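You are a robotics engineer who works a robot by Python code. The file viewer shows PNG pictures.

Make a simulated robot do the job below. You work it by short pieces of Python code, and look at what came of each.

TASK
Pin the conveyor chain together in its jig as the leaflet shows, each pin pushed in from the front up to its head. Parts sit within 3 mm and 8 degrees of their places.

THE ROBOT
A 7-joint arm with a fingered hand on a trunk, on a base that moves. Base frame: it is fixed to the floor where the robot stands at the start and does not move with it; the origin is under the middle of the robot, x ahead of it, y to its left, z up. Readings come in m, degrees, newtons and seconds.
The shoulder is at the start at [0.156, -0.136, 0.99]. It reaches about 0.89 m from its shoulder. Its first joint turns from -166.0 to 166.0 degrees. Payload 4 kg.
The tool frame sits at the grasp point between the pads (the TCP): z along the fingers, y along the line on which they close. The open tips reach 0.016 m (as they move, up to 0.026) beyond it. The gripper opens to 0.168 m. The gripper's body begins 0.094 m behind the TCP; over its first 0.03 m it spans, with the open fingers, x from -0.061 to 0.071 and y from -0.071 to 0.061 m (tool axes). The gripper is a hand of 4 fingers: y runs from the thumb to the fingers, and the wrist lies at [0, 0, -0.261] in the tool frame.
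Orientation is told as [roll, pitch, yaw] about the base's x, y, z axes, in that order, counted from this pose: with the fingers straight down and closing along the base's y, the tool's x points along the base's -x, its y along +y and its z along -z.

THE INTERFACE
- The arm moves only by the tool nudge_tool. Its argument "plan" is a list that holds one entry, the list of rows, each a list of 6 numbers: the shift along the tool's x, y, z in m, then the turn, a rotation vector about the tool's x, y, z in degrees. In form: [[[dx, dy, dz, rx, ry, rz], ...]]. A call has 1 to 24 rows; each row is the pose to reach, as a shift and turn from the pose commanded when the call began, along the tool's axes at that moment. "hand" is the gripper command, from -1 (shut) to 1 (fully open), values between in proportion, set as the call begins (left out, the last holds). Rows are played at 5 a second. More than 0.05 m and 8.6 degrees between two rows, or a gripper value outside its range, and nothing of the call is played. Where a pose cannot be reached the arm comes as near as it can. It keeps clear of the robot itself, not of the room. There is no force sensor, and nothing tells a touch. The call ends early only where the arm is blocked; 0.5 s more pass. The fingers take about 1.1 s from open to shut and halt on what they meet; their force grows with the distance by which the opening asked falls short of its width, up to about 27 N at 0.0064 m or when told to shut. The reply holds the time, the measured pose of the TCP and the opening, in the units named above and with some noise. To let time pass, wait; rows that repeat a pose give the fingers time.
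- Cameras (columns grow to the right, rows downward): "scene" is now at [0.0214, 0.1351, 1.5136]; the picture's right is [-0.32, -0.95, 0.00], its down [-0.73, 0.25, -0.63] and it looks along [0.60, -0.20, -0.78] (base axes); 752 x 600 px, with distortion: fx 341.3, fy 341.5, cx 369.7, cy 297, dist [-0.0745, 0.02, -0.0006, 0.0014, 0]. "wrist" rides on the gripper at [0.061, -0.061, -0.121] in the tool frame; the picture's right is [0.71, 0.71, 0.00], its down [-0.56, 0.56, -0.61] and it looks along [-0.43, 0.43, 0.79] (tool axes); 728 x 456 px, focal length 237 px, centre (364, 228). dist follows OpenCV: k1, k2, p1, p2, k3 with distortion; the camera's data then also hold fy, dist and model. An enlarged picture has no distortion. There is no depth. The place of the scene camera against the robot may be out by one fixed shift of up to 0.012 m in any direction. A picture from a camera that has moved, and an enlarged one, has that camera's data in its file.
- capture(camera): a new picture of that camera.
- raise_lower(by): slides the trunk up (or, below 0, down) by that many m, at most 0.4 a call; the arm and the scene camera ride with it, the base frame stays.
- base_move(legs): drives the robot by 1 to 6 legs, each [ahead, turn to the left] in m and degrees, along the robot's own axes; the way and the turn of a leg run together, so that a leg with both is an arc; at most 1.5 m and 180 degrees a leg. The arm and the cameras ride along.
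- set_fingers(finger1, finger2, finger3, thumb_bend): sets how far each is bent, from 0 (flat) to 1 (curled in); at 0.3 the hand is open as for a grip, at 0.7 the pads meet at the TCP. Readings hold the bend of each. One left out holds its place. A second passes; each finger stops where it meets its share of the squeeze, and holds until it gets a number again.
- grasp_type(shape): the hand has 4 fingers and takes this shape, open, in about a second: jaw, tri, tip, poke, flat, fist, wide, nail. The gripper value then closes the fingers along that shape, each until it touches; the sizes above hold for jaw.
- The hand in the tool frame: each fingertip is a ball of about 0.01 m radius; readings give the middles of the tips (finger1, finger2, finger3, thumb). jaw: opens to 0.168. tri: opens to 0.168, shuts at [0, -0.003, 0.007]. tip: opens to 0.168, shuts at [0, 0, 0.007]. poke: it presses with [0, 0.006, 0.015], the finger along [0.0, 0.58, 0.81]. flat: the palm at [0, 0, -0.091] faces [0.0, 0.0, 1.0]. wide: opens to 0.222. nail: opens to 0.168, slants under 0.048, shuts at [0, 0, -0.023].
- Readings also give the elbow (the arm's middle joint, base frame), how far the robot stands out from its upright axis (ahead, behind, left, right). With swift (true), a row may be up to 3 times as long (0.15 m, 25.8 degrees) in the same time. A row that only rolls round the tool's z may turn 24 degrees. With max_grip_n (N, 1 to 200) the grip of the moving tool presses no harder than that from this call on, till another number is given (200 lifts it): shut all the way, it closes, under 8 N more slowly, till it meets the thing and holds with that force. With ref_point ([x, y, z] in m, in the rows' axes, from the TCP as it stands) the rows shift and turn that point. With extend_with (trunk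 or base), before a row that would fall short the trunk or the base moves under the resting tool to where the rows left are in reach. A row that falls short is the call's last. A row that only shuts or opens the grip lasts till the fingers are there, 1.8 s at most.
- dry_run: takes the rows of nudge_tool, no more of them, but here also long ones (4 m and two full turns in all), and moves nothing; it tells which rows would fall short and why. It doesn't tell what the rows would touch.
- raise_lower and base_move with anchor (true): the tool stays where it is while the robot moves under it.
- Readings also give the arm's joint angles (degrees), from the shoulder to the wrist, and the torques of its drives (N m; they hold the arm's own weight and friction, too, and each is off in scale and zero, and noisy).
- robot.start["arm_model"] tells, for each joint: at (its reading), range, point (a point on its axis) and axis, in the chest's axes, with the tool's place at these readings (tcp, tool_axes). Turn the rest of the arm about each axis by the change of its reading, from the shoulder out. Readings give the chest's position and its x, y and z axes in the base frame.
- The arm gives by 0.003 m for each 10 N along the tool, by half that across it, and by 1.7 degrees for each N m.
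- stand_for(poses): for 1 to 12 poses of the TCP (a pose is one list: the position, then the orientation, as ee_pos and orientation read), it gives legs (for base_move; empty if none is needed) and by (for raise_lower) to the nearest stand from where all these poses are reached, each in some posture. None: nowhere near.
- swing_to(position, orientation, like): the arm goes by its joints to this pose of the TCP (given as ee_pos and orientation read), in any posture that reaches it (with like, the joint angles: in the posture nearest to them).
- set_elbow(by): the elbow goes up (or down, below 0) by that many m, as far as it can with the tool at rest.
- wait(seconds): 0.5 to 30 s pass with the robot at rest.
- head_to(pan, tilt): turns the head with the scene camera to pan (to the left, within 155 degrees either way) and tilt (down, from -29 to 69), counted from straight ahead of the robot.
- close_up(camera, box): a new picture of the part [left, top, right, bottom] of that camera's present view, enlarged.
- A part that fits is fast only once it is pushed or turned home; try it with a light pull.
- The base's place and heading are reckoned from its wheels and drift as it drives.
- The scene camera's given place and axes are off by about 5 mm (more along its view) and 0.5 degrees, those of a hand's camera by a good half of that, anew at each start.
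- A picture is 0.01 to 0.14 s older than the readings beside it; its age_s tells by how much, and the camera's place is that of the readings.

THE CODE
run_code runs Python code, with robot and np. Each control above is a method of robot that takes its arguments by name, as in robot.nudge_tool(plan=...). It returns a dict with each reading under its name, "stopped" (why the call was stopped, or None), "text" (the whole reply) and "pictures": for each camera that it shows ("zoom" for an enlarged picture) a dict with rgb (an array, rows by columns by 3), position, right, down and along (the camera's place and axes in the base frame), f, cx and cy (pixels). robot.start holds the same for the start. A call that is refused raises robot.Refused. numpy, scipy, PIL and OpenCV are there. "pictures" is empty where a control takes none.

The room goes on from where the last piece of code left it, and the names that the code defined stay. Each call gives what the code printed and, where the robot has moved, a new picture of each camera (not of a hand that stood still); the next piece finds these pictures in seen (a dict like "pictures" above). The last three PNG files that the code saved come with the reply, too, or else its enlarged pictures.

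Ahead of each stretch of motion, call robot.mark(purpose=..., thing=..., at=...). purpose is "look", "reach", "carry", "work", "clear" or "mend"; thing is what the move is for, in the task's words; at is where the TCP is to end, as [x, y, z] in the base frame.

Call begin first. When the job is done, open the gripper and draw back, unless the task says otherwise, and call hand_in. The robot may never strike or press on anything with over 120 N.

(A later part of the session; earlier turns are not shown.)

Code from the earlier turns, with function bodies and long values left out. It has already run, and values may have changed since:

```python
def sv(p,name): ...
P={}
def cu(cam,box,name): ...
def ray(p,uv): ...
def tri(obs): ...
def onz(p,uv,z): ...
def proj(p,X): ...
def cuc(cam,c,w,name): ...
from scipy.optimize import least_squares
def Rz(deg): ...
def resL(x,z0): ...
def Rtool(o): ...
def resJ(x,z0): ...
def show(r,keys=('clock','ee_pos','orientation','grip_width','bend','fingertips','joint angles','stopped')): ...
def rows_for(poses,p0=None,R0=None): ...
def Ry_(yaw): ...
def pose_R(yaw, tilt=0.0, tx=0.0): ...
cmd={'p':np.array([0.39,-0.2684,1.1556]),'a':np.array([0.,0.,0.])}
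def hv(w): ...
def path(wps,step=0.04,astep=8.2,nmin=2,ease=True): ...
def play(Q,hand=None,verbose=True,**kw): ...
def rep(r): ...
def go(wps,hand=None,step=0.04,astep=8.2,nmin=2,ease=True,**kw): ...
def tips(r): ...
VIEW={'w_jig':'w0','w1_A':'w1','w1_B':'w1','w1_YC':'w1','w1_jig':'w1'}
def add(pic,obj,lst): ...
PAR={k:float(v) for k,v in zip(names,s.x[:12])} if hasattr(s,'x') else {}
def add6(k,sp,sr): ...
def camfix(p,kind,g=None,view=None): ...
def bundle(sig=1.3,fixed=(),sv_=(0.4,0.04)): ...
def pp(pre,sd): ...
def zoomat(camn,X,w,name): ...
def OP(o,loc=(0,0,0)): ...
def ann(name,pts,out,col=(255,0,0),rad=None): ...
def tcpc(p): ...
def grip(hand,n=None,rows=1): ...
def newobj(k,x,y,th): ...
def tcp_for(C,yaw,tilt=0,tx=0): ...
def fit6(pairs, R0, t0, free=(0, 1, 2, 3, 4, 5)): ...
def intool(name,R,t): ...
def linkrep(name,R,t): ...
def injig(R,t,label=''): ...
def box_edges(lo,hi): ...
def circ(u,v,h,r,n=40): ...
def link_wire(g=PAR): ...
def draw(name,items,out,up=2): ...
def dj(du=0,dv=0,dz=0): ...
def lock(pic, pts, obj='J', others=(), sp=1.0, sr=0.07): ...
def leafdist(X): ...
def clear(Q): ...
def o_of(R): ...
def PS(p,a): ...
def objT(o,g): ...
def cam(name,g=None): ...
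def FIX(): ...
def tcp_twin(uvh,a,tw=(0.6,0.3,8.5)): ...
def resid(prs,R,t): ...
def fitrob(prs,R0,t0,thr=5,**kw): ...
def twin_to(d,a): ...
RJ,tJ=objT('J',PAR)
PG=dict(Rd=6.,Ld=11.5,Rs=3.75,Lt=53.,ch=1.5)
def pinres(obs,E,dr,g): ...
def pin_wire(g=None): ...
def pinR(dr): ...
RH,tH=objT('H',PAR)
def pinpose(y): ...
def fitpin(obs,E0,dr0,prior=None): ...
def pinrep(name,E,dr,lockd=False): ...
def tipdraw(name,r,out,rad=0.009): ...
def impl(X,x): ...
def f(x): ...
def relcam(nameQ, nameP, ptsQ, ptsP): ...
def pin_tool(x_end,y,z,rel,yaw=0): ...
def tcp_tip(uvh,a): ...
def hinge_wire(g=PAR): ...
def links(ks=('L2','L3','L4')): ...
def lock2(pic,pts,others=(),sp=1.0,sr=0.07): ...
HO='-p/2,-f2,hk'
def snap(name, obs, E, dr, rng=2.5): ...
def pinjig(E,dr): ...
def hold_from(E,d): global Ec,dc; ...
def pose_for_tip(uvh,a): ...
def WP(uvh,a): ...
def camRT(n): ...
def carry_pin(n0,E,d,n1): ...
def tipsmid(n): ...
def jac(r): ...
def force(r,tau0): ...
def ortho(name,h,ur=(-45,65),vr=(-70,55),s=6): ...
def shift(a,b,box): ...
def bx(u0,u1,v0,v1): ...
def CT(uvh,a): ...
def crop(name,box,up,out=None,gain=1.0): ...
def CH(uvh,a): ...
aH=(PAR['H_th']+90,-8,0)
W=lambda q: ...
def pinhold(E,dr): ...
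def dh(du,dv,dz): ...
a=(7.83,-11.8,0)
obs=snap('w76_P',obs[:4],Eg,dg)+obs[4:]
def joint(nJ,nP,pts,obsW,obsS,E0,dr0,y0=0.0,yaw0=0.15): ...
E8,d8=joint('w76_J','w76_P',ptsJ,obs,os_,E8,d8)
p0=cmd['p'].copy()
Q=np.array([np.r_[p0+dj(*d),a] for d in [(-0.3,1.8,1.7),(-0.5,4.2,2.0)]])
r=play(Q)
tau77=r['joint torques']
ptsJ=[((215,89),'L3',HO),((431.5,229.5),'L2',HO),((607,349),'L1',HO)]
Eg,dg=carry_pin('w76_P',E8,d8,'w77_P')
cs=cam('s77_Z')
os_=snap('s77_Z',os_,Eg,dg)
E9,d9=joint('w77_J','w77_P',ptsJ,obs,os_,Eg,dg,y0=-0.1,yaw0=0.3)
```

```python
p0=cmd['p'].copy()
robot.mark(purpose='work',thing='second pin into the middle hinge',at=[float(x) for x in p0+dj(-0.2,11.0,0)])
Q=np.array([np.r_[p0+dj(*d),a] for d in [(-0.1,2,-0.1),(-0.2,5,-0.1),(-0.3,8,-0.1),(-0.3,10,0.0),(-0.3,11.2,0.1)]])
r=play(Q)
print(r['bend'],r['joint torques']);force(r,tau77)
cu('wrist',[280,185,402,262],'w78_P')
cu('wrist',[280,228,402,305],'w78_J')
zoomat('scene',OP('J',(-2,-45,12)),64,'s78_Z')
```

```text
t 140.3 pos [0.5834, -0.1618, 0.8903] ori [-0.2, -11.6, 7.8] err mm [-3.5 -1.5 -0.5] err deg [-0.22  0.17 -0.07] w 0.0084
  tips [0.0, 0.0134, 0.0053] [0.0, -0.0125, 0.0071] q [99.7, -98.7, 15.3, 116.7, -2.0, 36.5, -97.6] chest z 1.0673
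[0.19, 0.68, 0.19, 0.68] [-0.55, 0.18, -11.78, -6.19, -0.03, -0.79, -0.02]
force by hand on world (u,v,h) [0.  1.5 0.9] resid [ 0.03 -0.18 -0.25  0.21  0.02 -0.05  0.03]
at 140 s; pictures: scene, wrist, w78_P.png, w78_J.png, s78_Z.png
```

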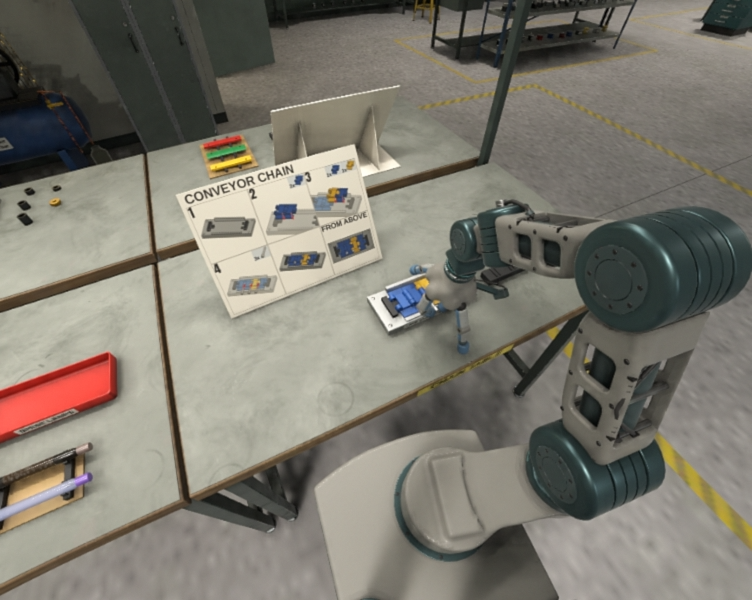

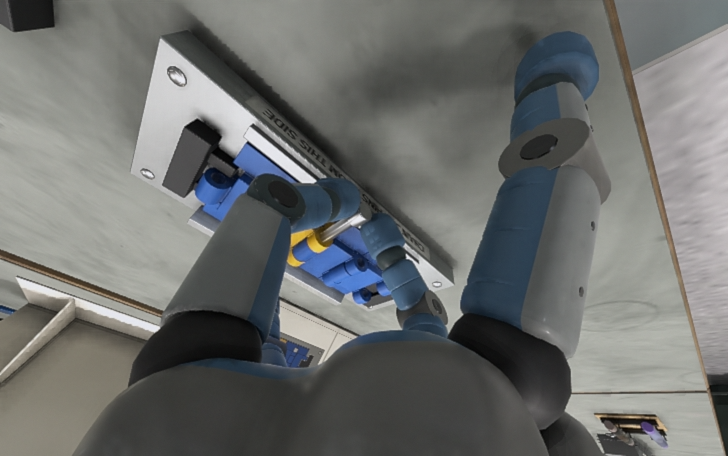

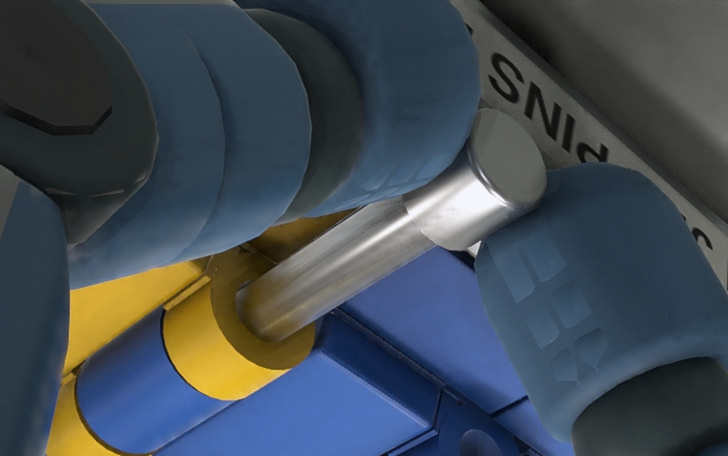

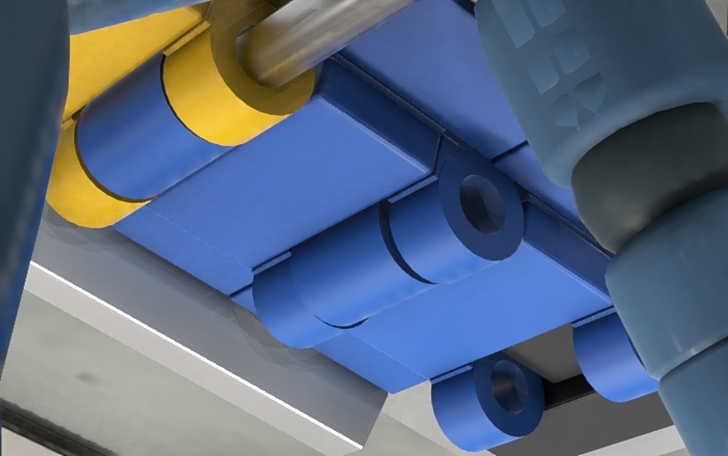

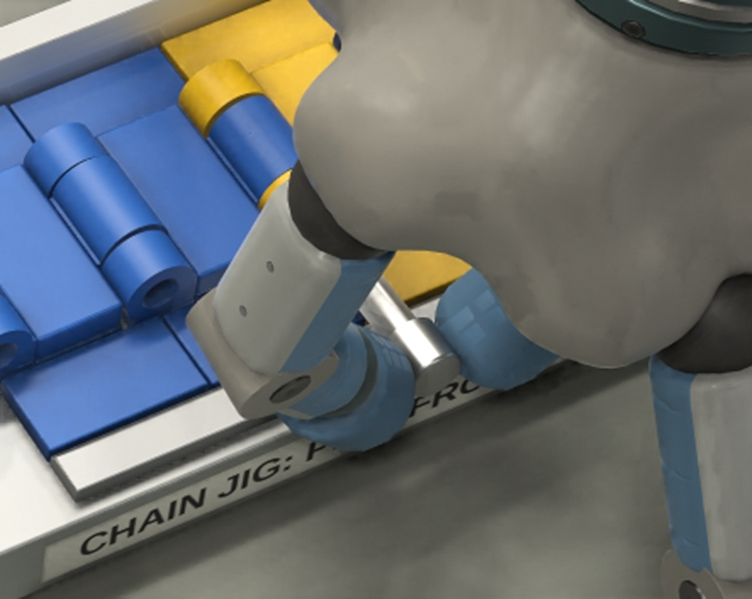

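```python
print('cmd tips mid',(RJ.T@(cmd['p']+cmd['R']@[0,0,0.0068]-tJ)*1000).round(2))
ap=(7.83,-10.2,0)
robot.mark(purpose='reach',thing="second pin's head, to push it",at=[float(x) for x in CT((-2.2,-77,8.2),ap)[:3]])
Q=np.array([CT((-2.2,-59.2,12.4),a),CT((-2.2,-60.5,12.2),a),CT((-2.2,-66,11.2),(7.83,-11.3,0)),CT((-2.2,-73.5,9.3),(7.83,-10.5,0)),CT((-2.2,-77.3,8.2),ap)])
r=play(Q,hand=hv(0.022))
print(r['joint torques'],r['bend']);print(((tips(r)-tJ)@RJ*1000).round(1))
cu('wrist',[280,185,402,262],'w79_P')
cu('wrist',[280,228,402,305],'w79_J')
zoomat('scene',OP('J',(-2,-45,12)),64,'s79_Z')
```

```text
cmd tips mid [ -2.2  -58.04  12.58]
t 141.7 pos [0.5668, -0.1623, 0.8854] ori [0.0, -10.3, 7.8] err mm [-1.2  0.6 -1.1] err deg [ 0.01 -0.1  -0.03] w 0.0219
  tips [0.0001, 0.0192, 0.0075] [0.0004, -0.021, 0.0074] q [100.9, -99.5, 13.9, 119.6, -2.0, 36.3, -98.1] chest z 1.0673
[0.6, 0.2, -11.12, -4.94, -0.09, -0.24, -0.1] [0.05, 0.65, 0.05, 0.65]
[[  -3.4 -203.2    4.3]
 [ -22.2  -78.3    6.4]
 [  -2.7   39.    46.8]
 [  18.   -78.7    6.4]]
at 142 s; pictures: scene, wrist, w79_P.png, w79_J.png, s79_Z.png
```

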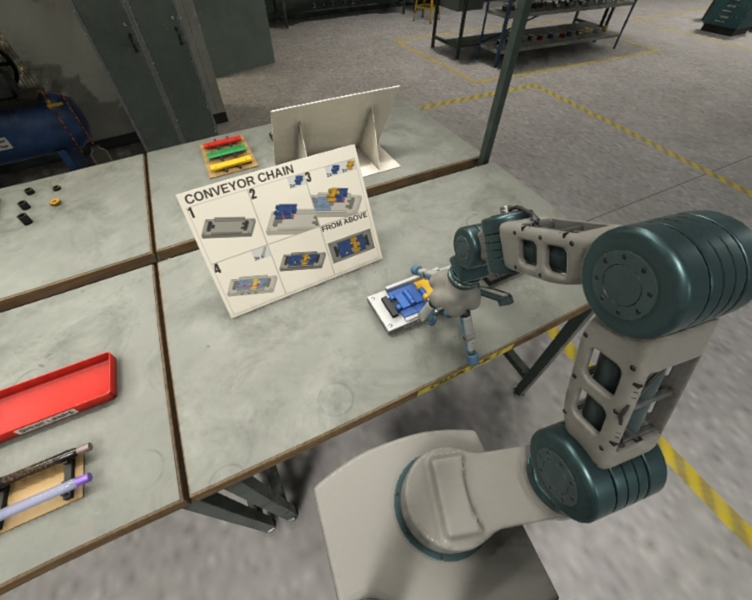

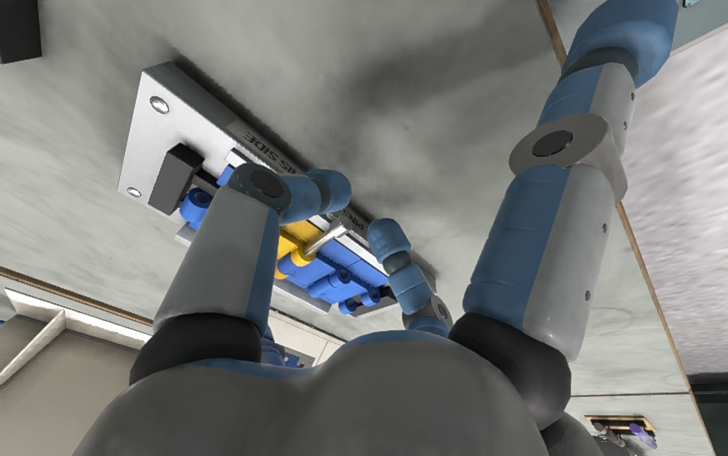

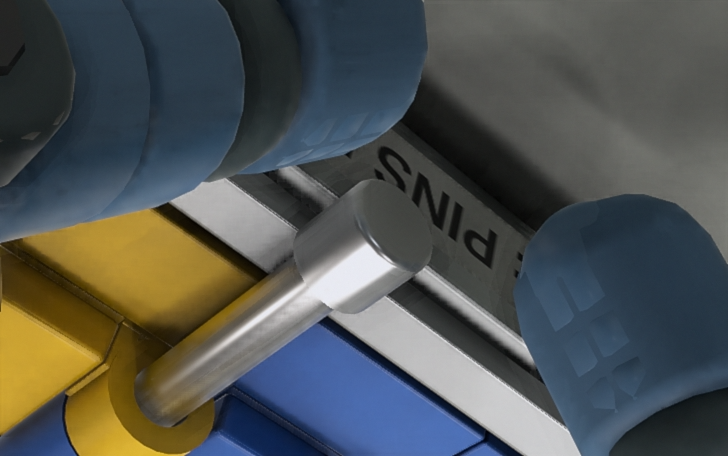

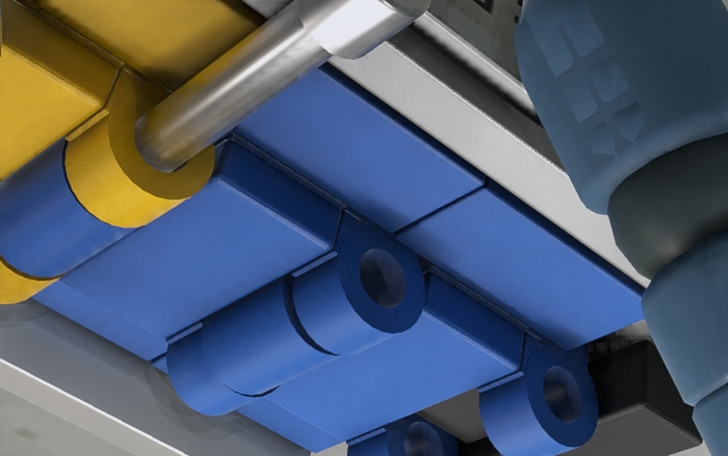

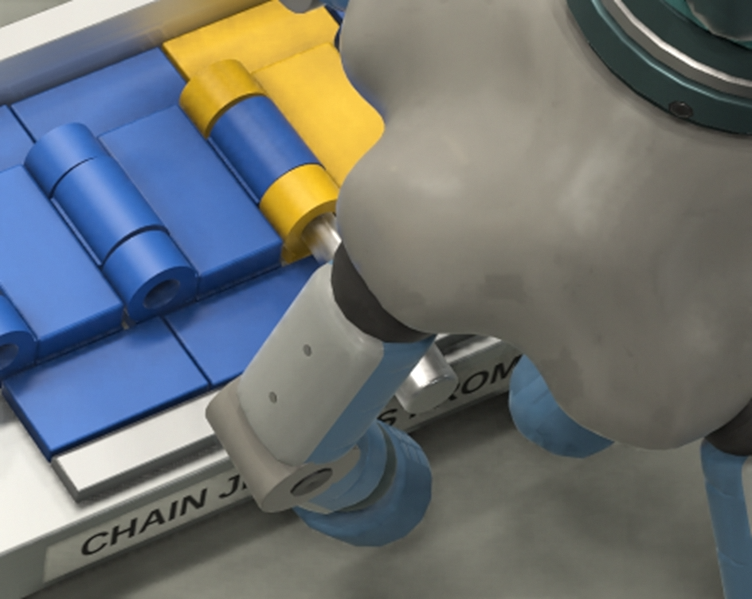

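```python
ptsJ=[((383,278),'L2',HO),((562,394),'L1',HO)]
lock2('w79_J',ptsJ,others=('w79_P',))
lock2('s79_Z',[((161,293),'L2',HO)])
tipsmid('w79_P')
cw=cam('w79_P');cs=cam('s79_Z')
E0=OP('J',(-1.5,-66,6.9));d0=RJ@np.array([0,1,0.095]);d0/=np.linalg.norm(d0)
ob=[(cw,'end',[(372,179),(402,194),(425,222),(431,250),(420,270)]),(cw,'head',[(330,206),(390,292)]),(cw,'sh',[(294,245),(308,285),(345,313)]),(cw,'shaft',[(260,282),(170,350),(300,333),(215,397)])]
ob=snap('w79_P',ob,E0,d0)
os_=snap('s79_Z',[(cs,'end',[(457,378),(447,398),(428,410),(412,411)]),(cs,'head',[(445,359),(402,402)]),(cs,'shaft',[(310,251)])],E0,d0)
E10,d10=fitpin(ob+os_,E0,d0,prior=[1.5,2,2,2,3]);pinjig(E10,d10)
draw('w79_P',links()+[(pin_wire(),pinR(d10),E10,(255,0,0))],'o1.png')
draw('s79_Z',links()+[(pin_wire(),pinR(d10),E10,(255,0,0))],'o2.png')
```

```text
lock w79_J [ 0.51  0.07 -1.29 -0.02  0.   -0.01] rms 0.66
  lock s79_Z [-0.02 -0.14  0.04 -0.01 -0.   -0.01] rms 0.02
tips mid in jig [ -1.85 -78.36   6.84] cmd tips mid [ -2.2 -77.3   8.2]
  pin rms 0.98 sd [0.09 0.11 0.17 0.22 0.42]
  in jig: end [ -1.67 -64.85   7.33] tip [ -1.23 -11.78  11.28] yaw(to +u) 0.47 pitch up 4.26
at 142 s; pictures: o1.png, o2.png
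```

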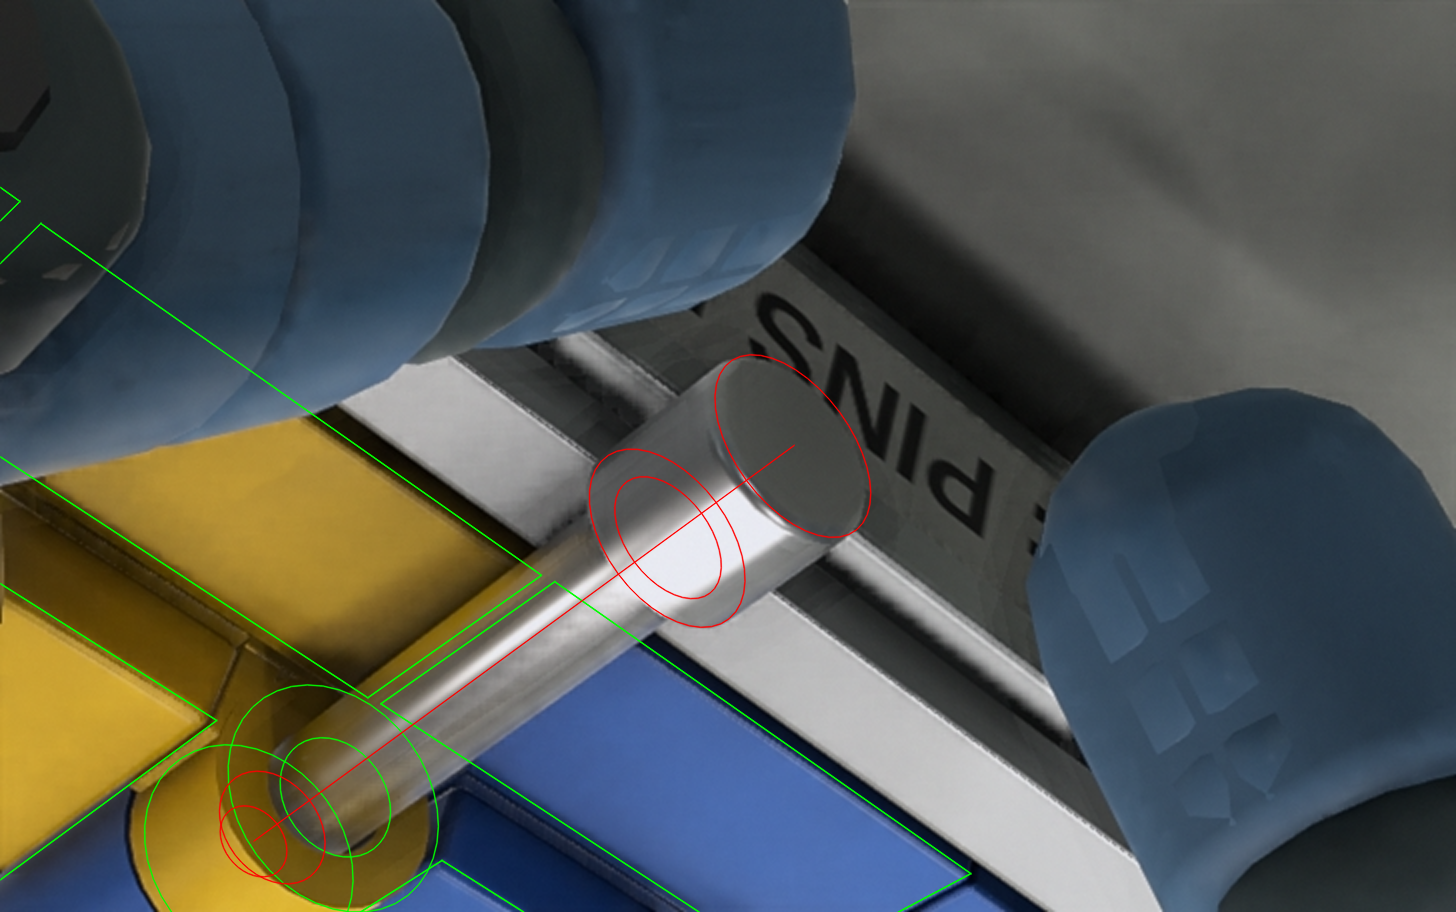

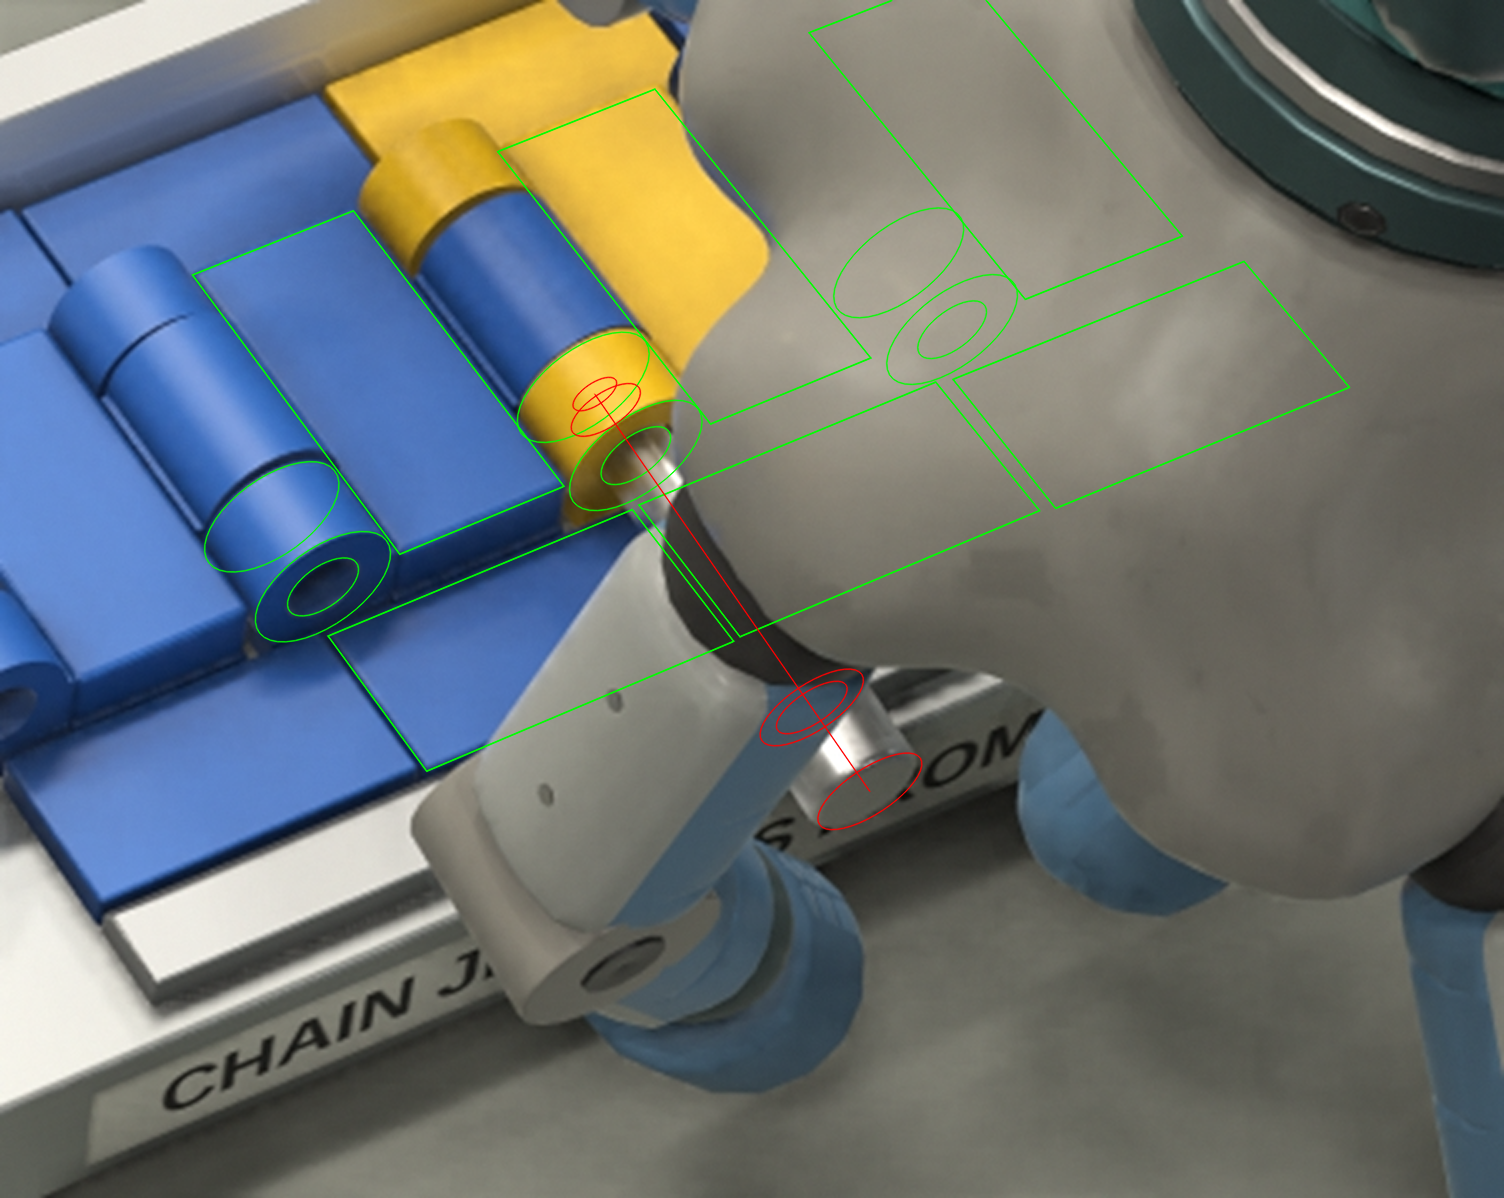

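```python
u=-2.1
robot.mark(purpose='work',thing='push the second pin in up to its head',at=[float(x) for x in CT((u,-38.5,14.6),ap)[:3]])
Q=np.array([CT(x,ap) for x in [(u,-77.2,8.2),(u,-76.7,8.2),(u,-75.5,8.2),(u,-72.5,8.2),(u,-69.2,8.5),(u,-68,10.6),(u,-66.8,12.7),(u,-65,14.1),(u,-62,14.9)]])
r=play(Q,hand=-1,max_grip_n=8)
print(r['joint torques'],r['bend']);print(((tips(r)-tJ)@RJ*1000).round(1));F=force(r,tau77)
cu('wrist',[280,185,402,262],'w80_P')
zoomat('scene',OP('J',(-2,-45,12)),64,'s80_Z')
if F[1]<2.5:
    Q=np.array([CT(x,ap) for x in [(u,-58,15.1),(u,-52.5,15.1),(u,-47,15.0),(u,-42.5,14.9),(u,-39,14.7),(u,-36.5,14.6)]])
    r=play(Q)
    print(r['joint torques'],r['bend']);print(((tips(r)-tJ)@RJ*1000).round(1));F=force(r,tau77)
    cu('wrist',[280,185,402,262],'w81_P')
    zoomat('scene',OP('J',(-2,-30,12)),64,'s81_Z')
```

```text
t 144.5 pos [0.582, -0.1616, 0.8925] ori [0.0, -10.2, 7.8] err mm [-1.1 -0.7 -0.7] err deg [ 0.   -0.   -0.03] w 0.0
  tips [0.0002, 0.0083, 0.0068] [0.0007, -0.0057, 0.0066] q [98.6, -97.7, 14.8, 116.7, -1.9, 38.3, -97.5] chest z 1.0673
[-0.12, 0.31, -11.11, -5.5, 0.07, -0.43, -0.02] [0.27, 0.7, 0.27, 0.7]
[[  -1.7 -159.    -0.4]
 [  -9.9  -63.4   14.2]
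 [  -1.    31.6   33.1]
 [   4.1  -63.9   14.3]]
force by hand on world (u,v,h) [ 0.2  0.3 -0.1] resid [ 0.13 -0.2  -0.16  0.14  0.01 -0.04  0.03]
t 146.7 pos [0.6054, -0.1598, 0.8932] ori [-0.1, -10.2, 7.8] err mm [-3.  -2.3  0.3] err deg [-0.1  -0.01 -0.05] w 0.0
  tips [0.0002, 0.0083, 0.0068] [-0.0002, -0.0056, 0.0068] q [95.1, -95.1, 17.3, 112.8, -1.7, 39.9, -96.7] chest z 1.0671
[-1.44, -0.36, -11.8, -6.62, -0.26, -1.41, -0.03] [0.22, 0.7, 0.22, 0.7]
[[  -0.6 -142.1    0.6]
 [  -8.5  -40.    14.9]
 [  -0.2   60.4   37.4]
 [   5.4  -39.6   14.9]]
force by hand on world (u,v,h) [-0.7  4.2 -0.7] resid [-0.05 -0.32 -0.46  0.38  0.05 -0.08  0.02]
at 147 s; pictures: scene, wrist, s80_Z.png, w81_P.png, s81_Z.png
```

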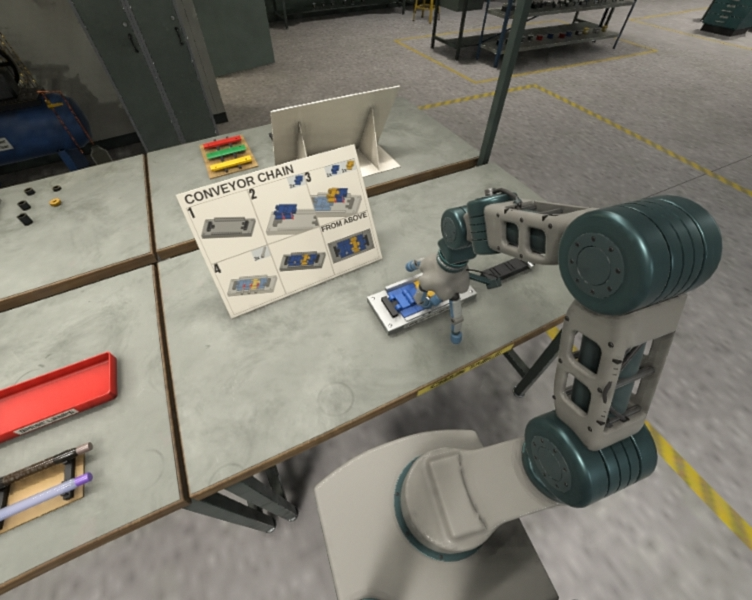

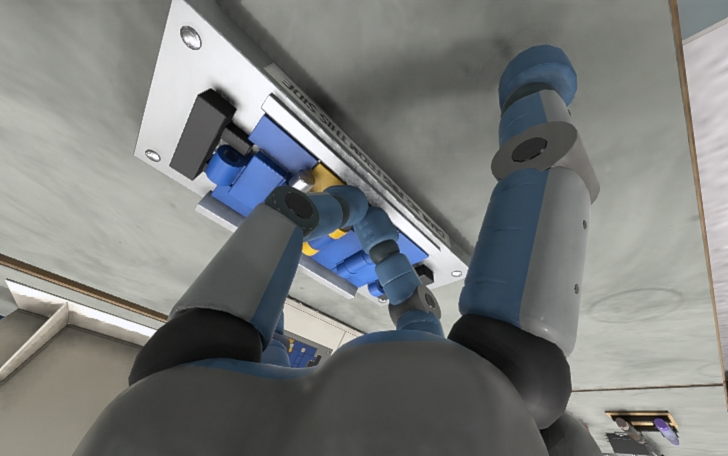

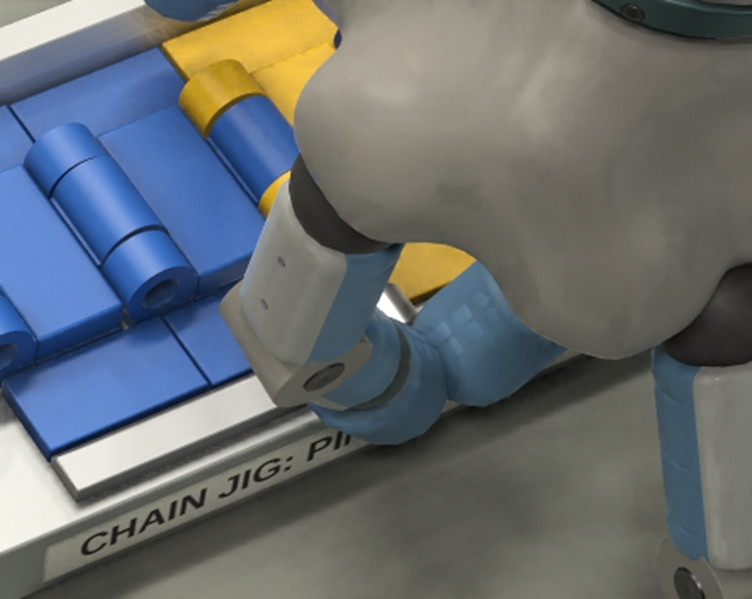

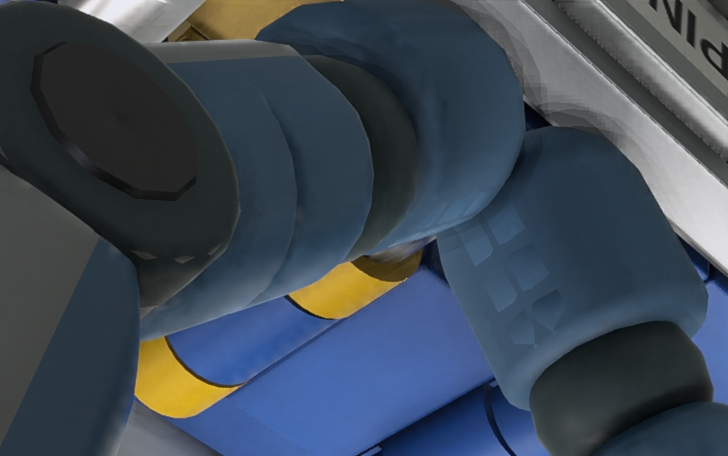

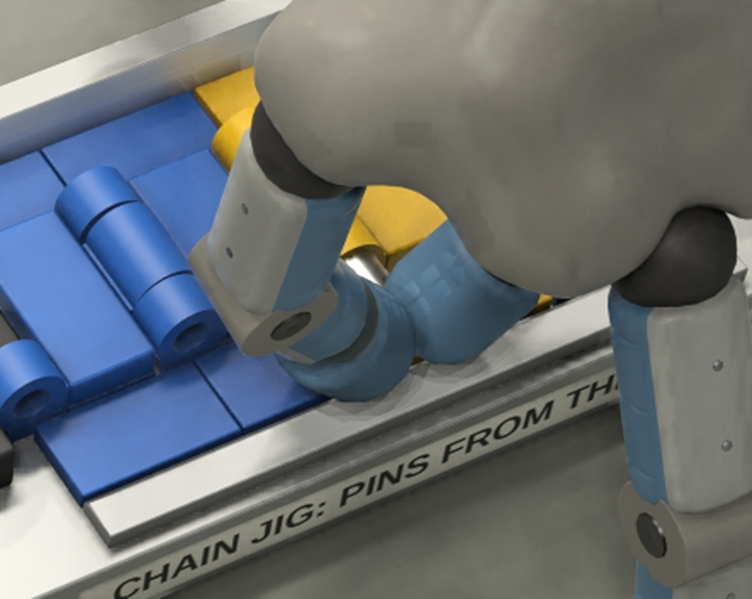

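```python
Q=np.array([CT(x,ap) for x in [(u,-33.5,14.4),(u,-31.5,14.3)]])
r=play(Q)
print(r['joint torques'],r['bend']);print(((tips(r)-tJ)@RJ*1000).round(1));F=force(r,tau77)
cu('wrist',[280,185,402,262],'w82_P')
zoomat('scene',OP('J',(-2,-30,12)),64,'s82_Z')
```

```text
t 147.3 pos [0.6073, -0.1567, 0.8937] ori [0.0, -9.7, 7.8] err mm [-6.1  0.1  1.1] err deg [-0.07  0.5  -0.03] w 0.0
  tips [0.0002, 0.0083, 0.0068] [-0.0002, -0.0056, 0.0068] q [94.6, -94.6, 17.8, 112.2, -1.7, 40.5, -96.6] chest z 1.067
[-3.22, -0.07, -13.01, -9.78, -0.4, -3.41, -0.1] [0.26, 0.7, 0.26, 0.7]
[[  -3.3 -134.6    0.7]
 [ -11.3  -37.7   15.4]
 [  -2.8   59.3   34.2]
 [   2.6  -37.3   15.4]]
force by hand on world (u,v,h) [-0.2 12.1 -1.2] resid [-0.34  0.15 -0.46  0.36  0.03 -0.06 -0.05]
at 147 s; pictures: scene, wrist, w82_P.png, s82_Z.png
```

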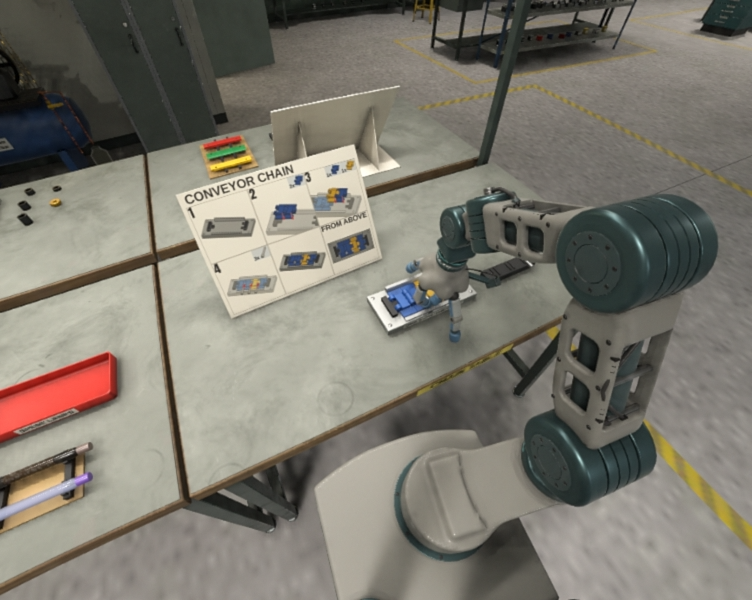

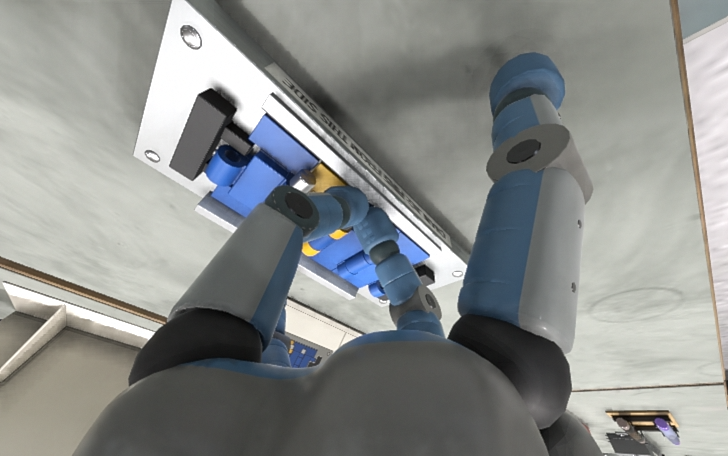

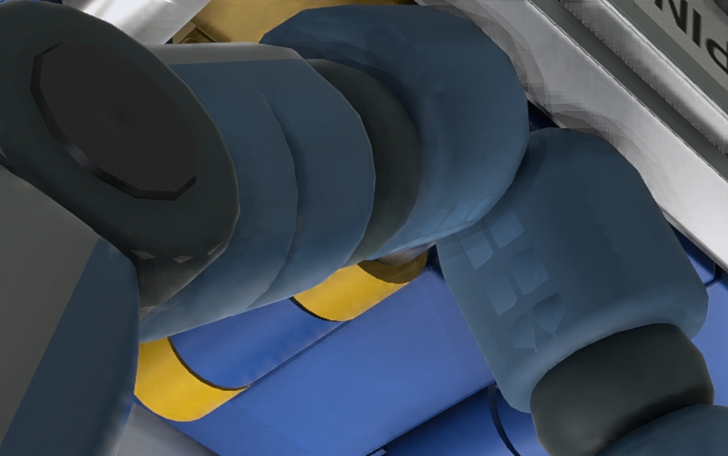

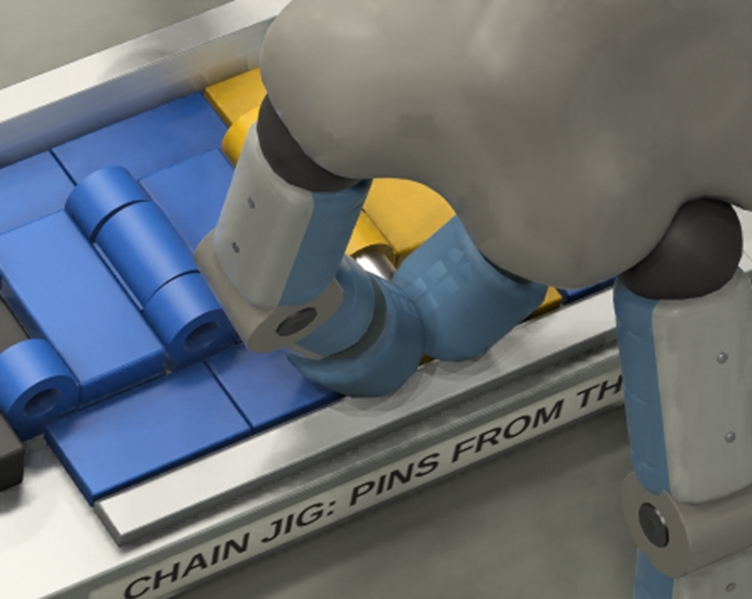

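```python
robot.mark(purpose='clear',thing='second pin',at=[float(x) for x in CT((u,-46,19),ap)[:3]])
Q=np.array([CT(x,ap) for x in [(u,-39,14.7),(u,-44,16),(u+0.5,-47,22)]])
hov=CH((50.0,-28.8,33),aH)
sav=dict(cmd);cmd['p']=Q[-1,:3].copy()
Q2=path([W(CT((10,-46,38),ap)),W(CT((70,-40,53),(7.83,-9.7,0))),W(CH((0,-30,64),(aH[0],-8.3,0))),W(CH((45,-29,48),aH)),W(hov)],step=0.042)
cmd.update(sav)
print((Q2[:,:3]*1000).round(1),clear(Q2))
r=play(Q)
robot.mark(purpose='reach',thing='third pin',at=[float(x) for x in CH((50.0,-28.5,23.5),aH)[:3]])
r=play(Q2,hand=hv(0.023))
cu('wrist',[290,160,430,270],'w83_P')
zoomat('scene',OP('J',(0,-10,12)),80,'s83_J')
zoomat('scene',OP('H',(50,-20,20)),64,'s83_H')
```

```text
[[ 600.9 -172.   917. ]
 [ 610.4 -207.8  929.2]
 [ 617.  -246.1  931.2]
 [ 620.9 -285.   930.6]
 [ 623.9 -324.   929.2]
 [ 626.6 -362.9  927.1]
 [ 630.  -401.8  924.2]
 [ 635.1 -440.   918.5]
 [ 639.4 -464.7  904.6]
 [ 640.1 -468.5  891.5]] 0.143
t 148.3 pos [0.5975, -0.1598, 0.8993] ori [-0.2, -10.4, 8.0] err mm [-0.6 -0.4 -1. ] err deg [-0.17 -0.23  0.13] w 0.0
  tips [0.0002, 0.0083, 0.0068] [0.0005, -0.006, 0.0059] q [96.0, -95.5, 15.3, 114.4, -1.9, 40.0, -97.1] chest z 1.0671
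t 150.6 pos [0.6401, -0.4693, 0.8906] ori [-0.1, -8.4, 8.1] err mm [ 0.  -0.8 -0.9] err deg [-0.04 -0.41  0.19] w 0.022
  tips [0.0003, 0.021, 0.0077] [-0.0001, -0.0211, 0.0063] q [90.0, -49.3, 46.1, 66.8, -12.9, 60.9, -127.4] chest z 1.0697
at 151 s; pictures: scene, wrist, w83_P.png, s83_J.png, s83_H.png
```

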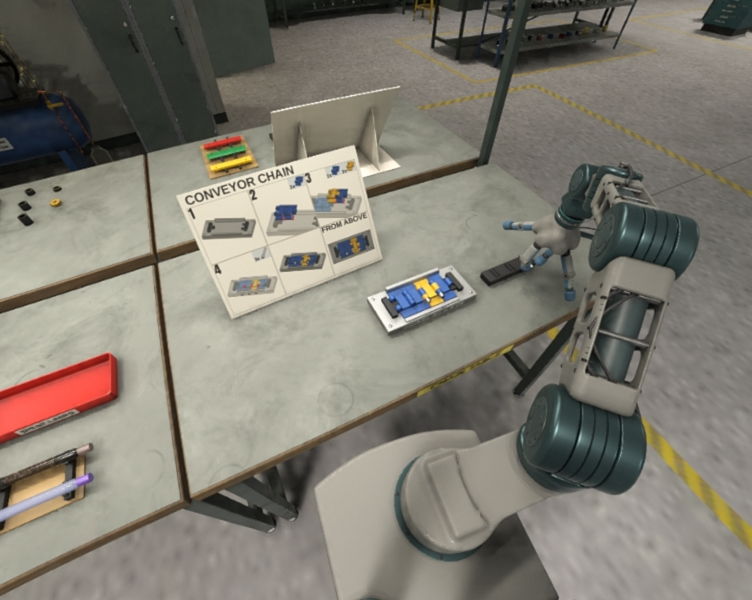

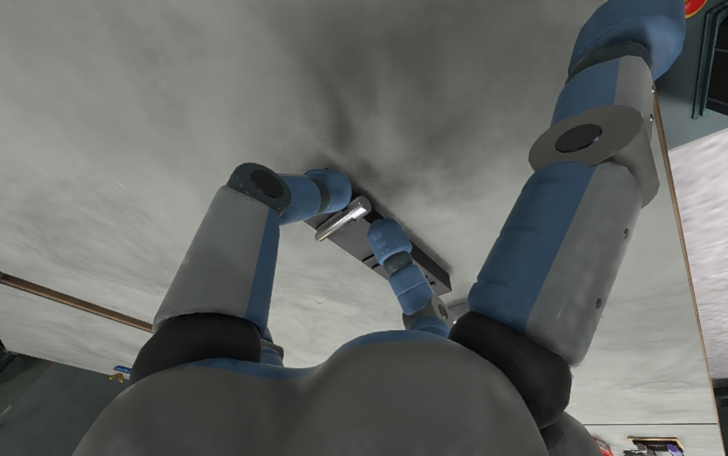

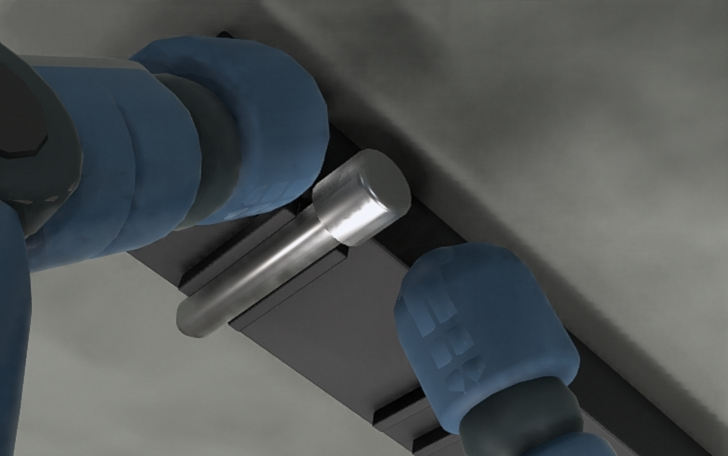

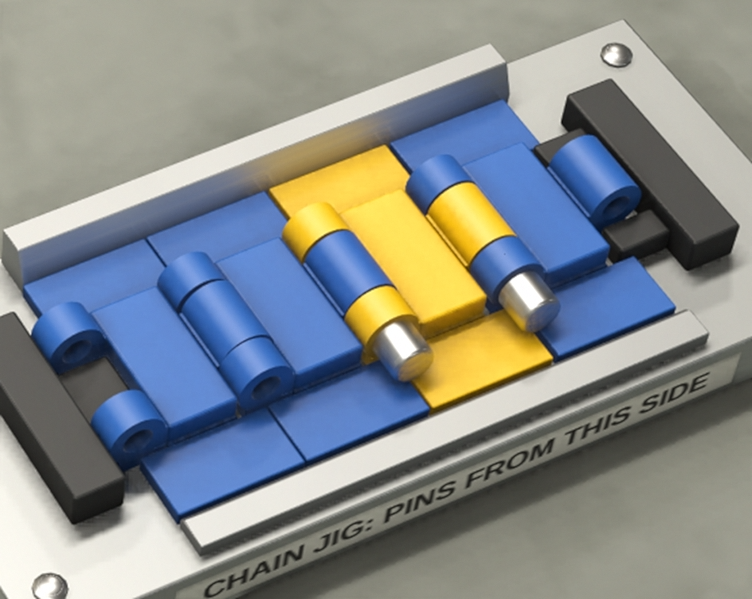

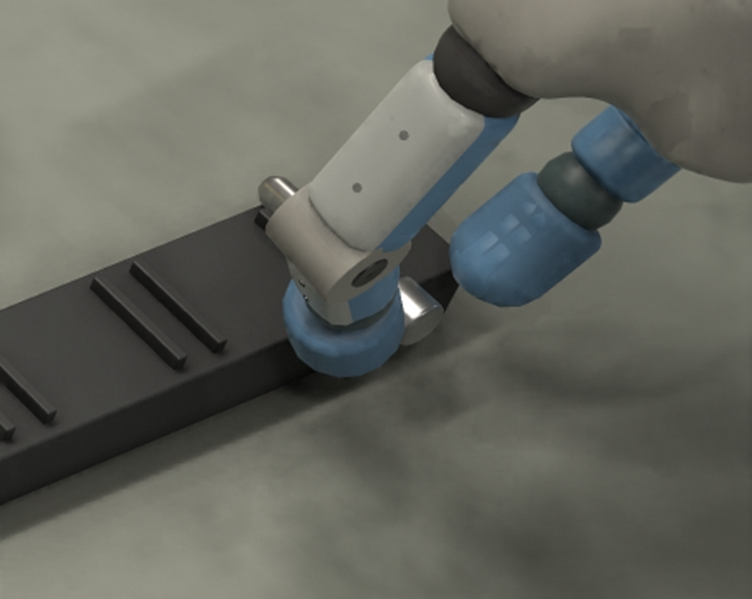

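```python
cu('wrist',[360,230,482,307],'w83_Q')
```

```text
at 151 s; pictures: w83_Q.png
```

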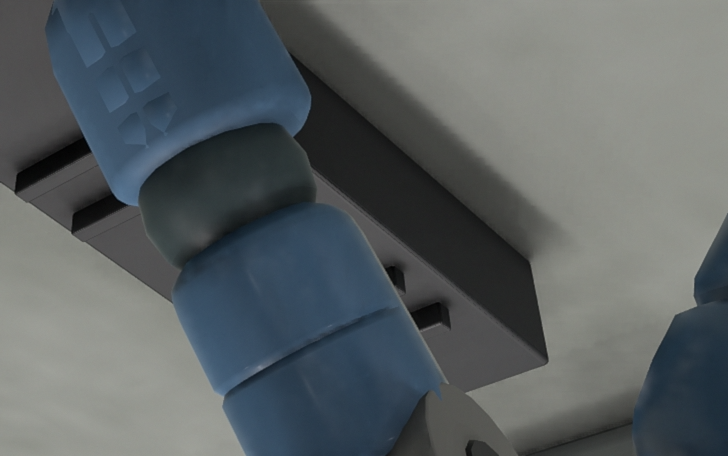

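```python
def relcam2(nameQ,nameP,ptsQ,ptsP,obs,E,dr):
    v='v_'+nameQ;VIEW[nameQ]=VIEW[nameP]=v
    R_,t_=objT('H',PAR)
    def res(x):
        g=dict(PAR);g.update({f'{v}_{i}':(x[i] if i<3 else 0.) for i in range(6)})
        c=cam(nameP,g)
        return np.r_[np.concatenate([proj(cam(n,g),R_@np.array(eval(s,{},PAR),float)/1000+t_)[0]-uv for n,l in ((nameQ,ptsQ),(nameP,ptsP)) for uv,s in l]),pinres([(c,k,p) for _,k,p in obs],E,dr,PG)]
    so=least_squares(res,np.zeros(3),loss='soft_l1');PAR.update({f'{v}_{i}':(float(so.x[i]) if i<3 else 0.) for i in range(6)})
    tp,Rt=tcpc(P[nameP]);tp=tp+so.x/1000;print(nameP,'rms',so.fun.std().round(2),'tips mid',(R_.T@(tp+Rt@[0,0,0.0066]-t_)*1000).round(2),'cmd',(RH.T@(cmd['p']+cmd['R']@[0,0,0.0066]-tH)*1000).round(2))
pq=[((531,260),'-Hl,-Hw,0'),((549,361),'-Hl,-Hw,Hh')];pp=[((225,30),'Hl,-Hw,0')]
relcam('w83_Q','w83_P',pq,pp)
R3,E30=pinpose(np.array([50.2,-31.5,22.9,0,0]));d30=R3[:,1]
cw=cam('w83_P')
ob=[(cw,'end',[(371,149),(396,164),(410,189),(408,209)]),(cw,'head',[(336,171),(381,228)]),(cw,'sh',[(313,199),(325,228),(350,245)]),(cw,'shaft',[(290,223),(205,285),(315,262),(235,318)])]
ob=snap('w83_P',ob,E30,d30)
E6,d6=fitpin(ob,E30,d30,prior=[1.5,1.5,0.15,1,0.3]);pinhold(E6,d6)
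relcam2('w83_Q','w83_P',pq,pp,ob,E30,d30)
draw('w83_P',[(pin_wire(),R3,E30,(255,0,0))],'o1.png')
```

```text
w83_P rms 0.74 tcp in holder [ 50.62 -29.65  37.78] tips mid [ 50.63 -28.7   31.25]
  pin rms 0.84 sd [0.15 0.15 0.15 0.28 0.3 ]
  in holder: end [ 50.   -31.33  22.96] tip [50.22 21.88 22.92]
w83_P rms 0.98 tips mid [ 50.64 -28.72  31.09] cmd [ 50.  -28.8  33. ]
at 151 s; pictures: o1.png
```

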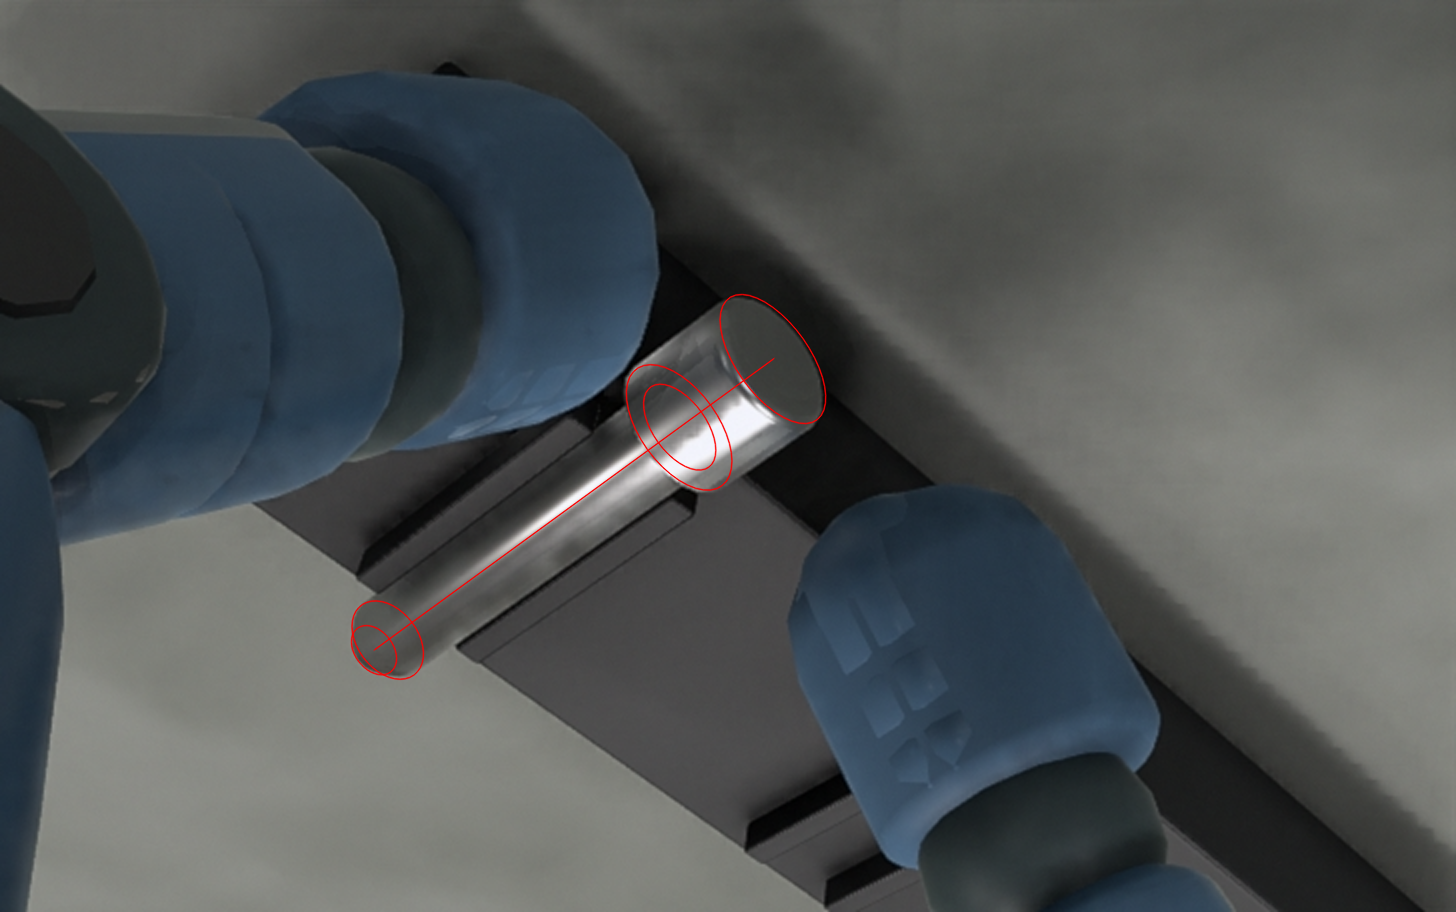

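```python
relcam('w74_Q','w74_P',[((257,82),'Hl,-Hw,0'),((170,151),'Hl,-Hw,Hh'),((34,377),'Hl,Hw,Hh')],[((619,391),'-Hl,-Hw,0')])
p0=cmd['p'].copy()
Q=np.array([np.r_[p0+dh(*d),aH] for d in [(0,0.2,-4),(0,0.4,-7.3),(0,0.5,-8.4)]])
r=play(Q)
cu('wrist',[290,160,430,270],'w84_P')
cu('wrist',[360,230,482,307],'w84_Q')
```

```text
w74_P rms 1.41 tcp in holder [ -0.07 -27.99  28.69] tips mid [ -0.05 -27.06  22.15]
t 151.7 pos [0.6393, -0.4679, 0.8813] ori [-0.2, -8.4, 8.1] err mm [-1.3  0.5 -1.8] err deg [-0.14 -0.42  0.18] w 0.022
  tips [0.0003, 0.021, 0.0077] [-0.0001, -0.0211, 0.0063] q [90.3, -49.7, 46.6, 67.4, -12.2, 59.7, -127.8] chest z 1.0697
at 152 s; pictures: scene, wrist, w84_P.png, w84_Q.png
```

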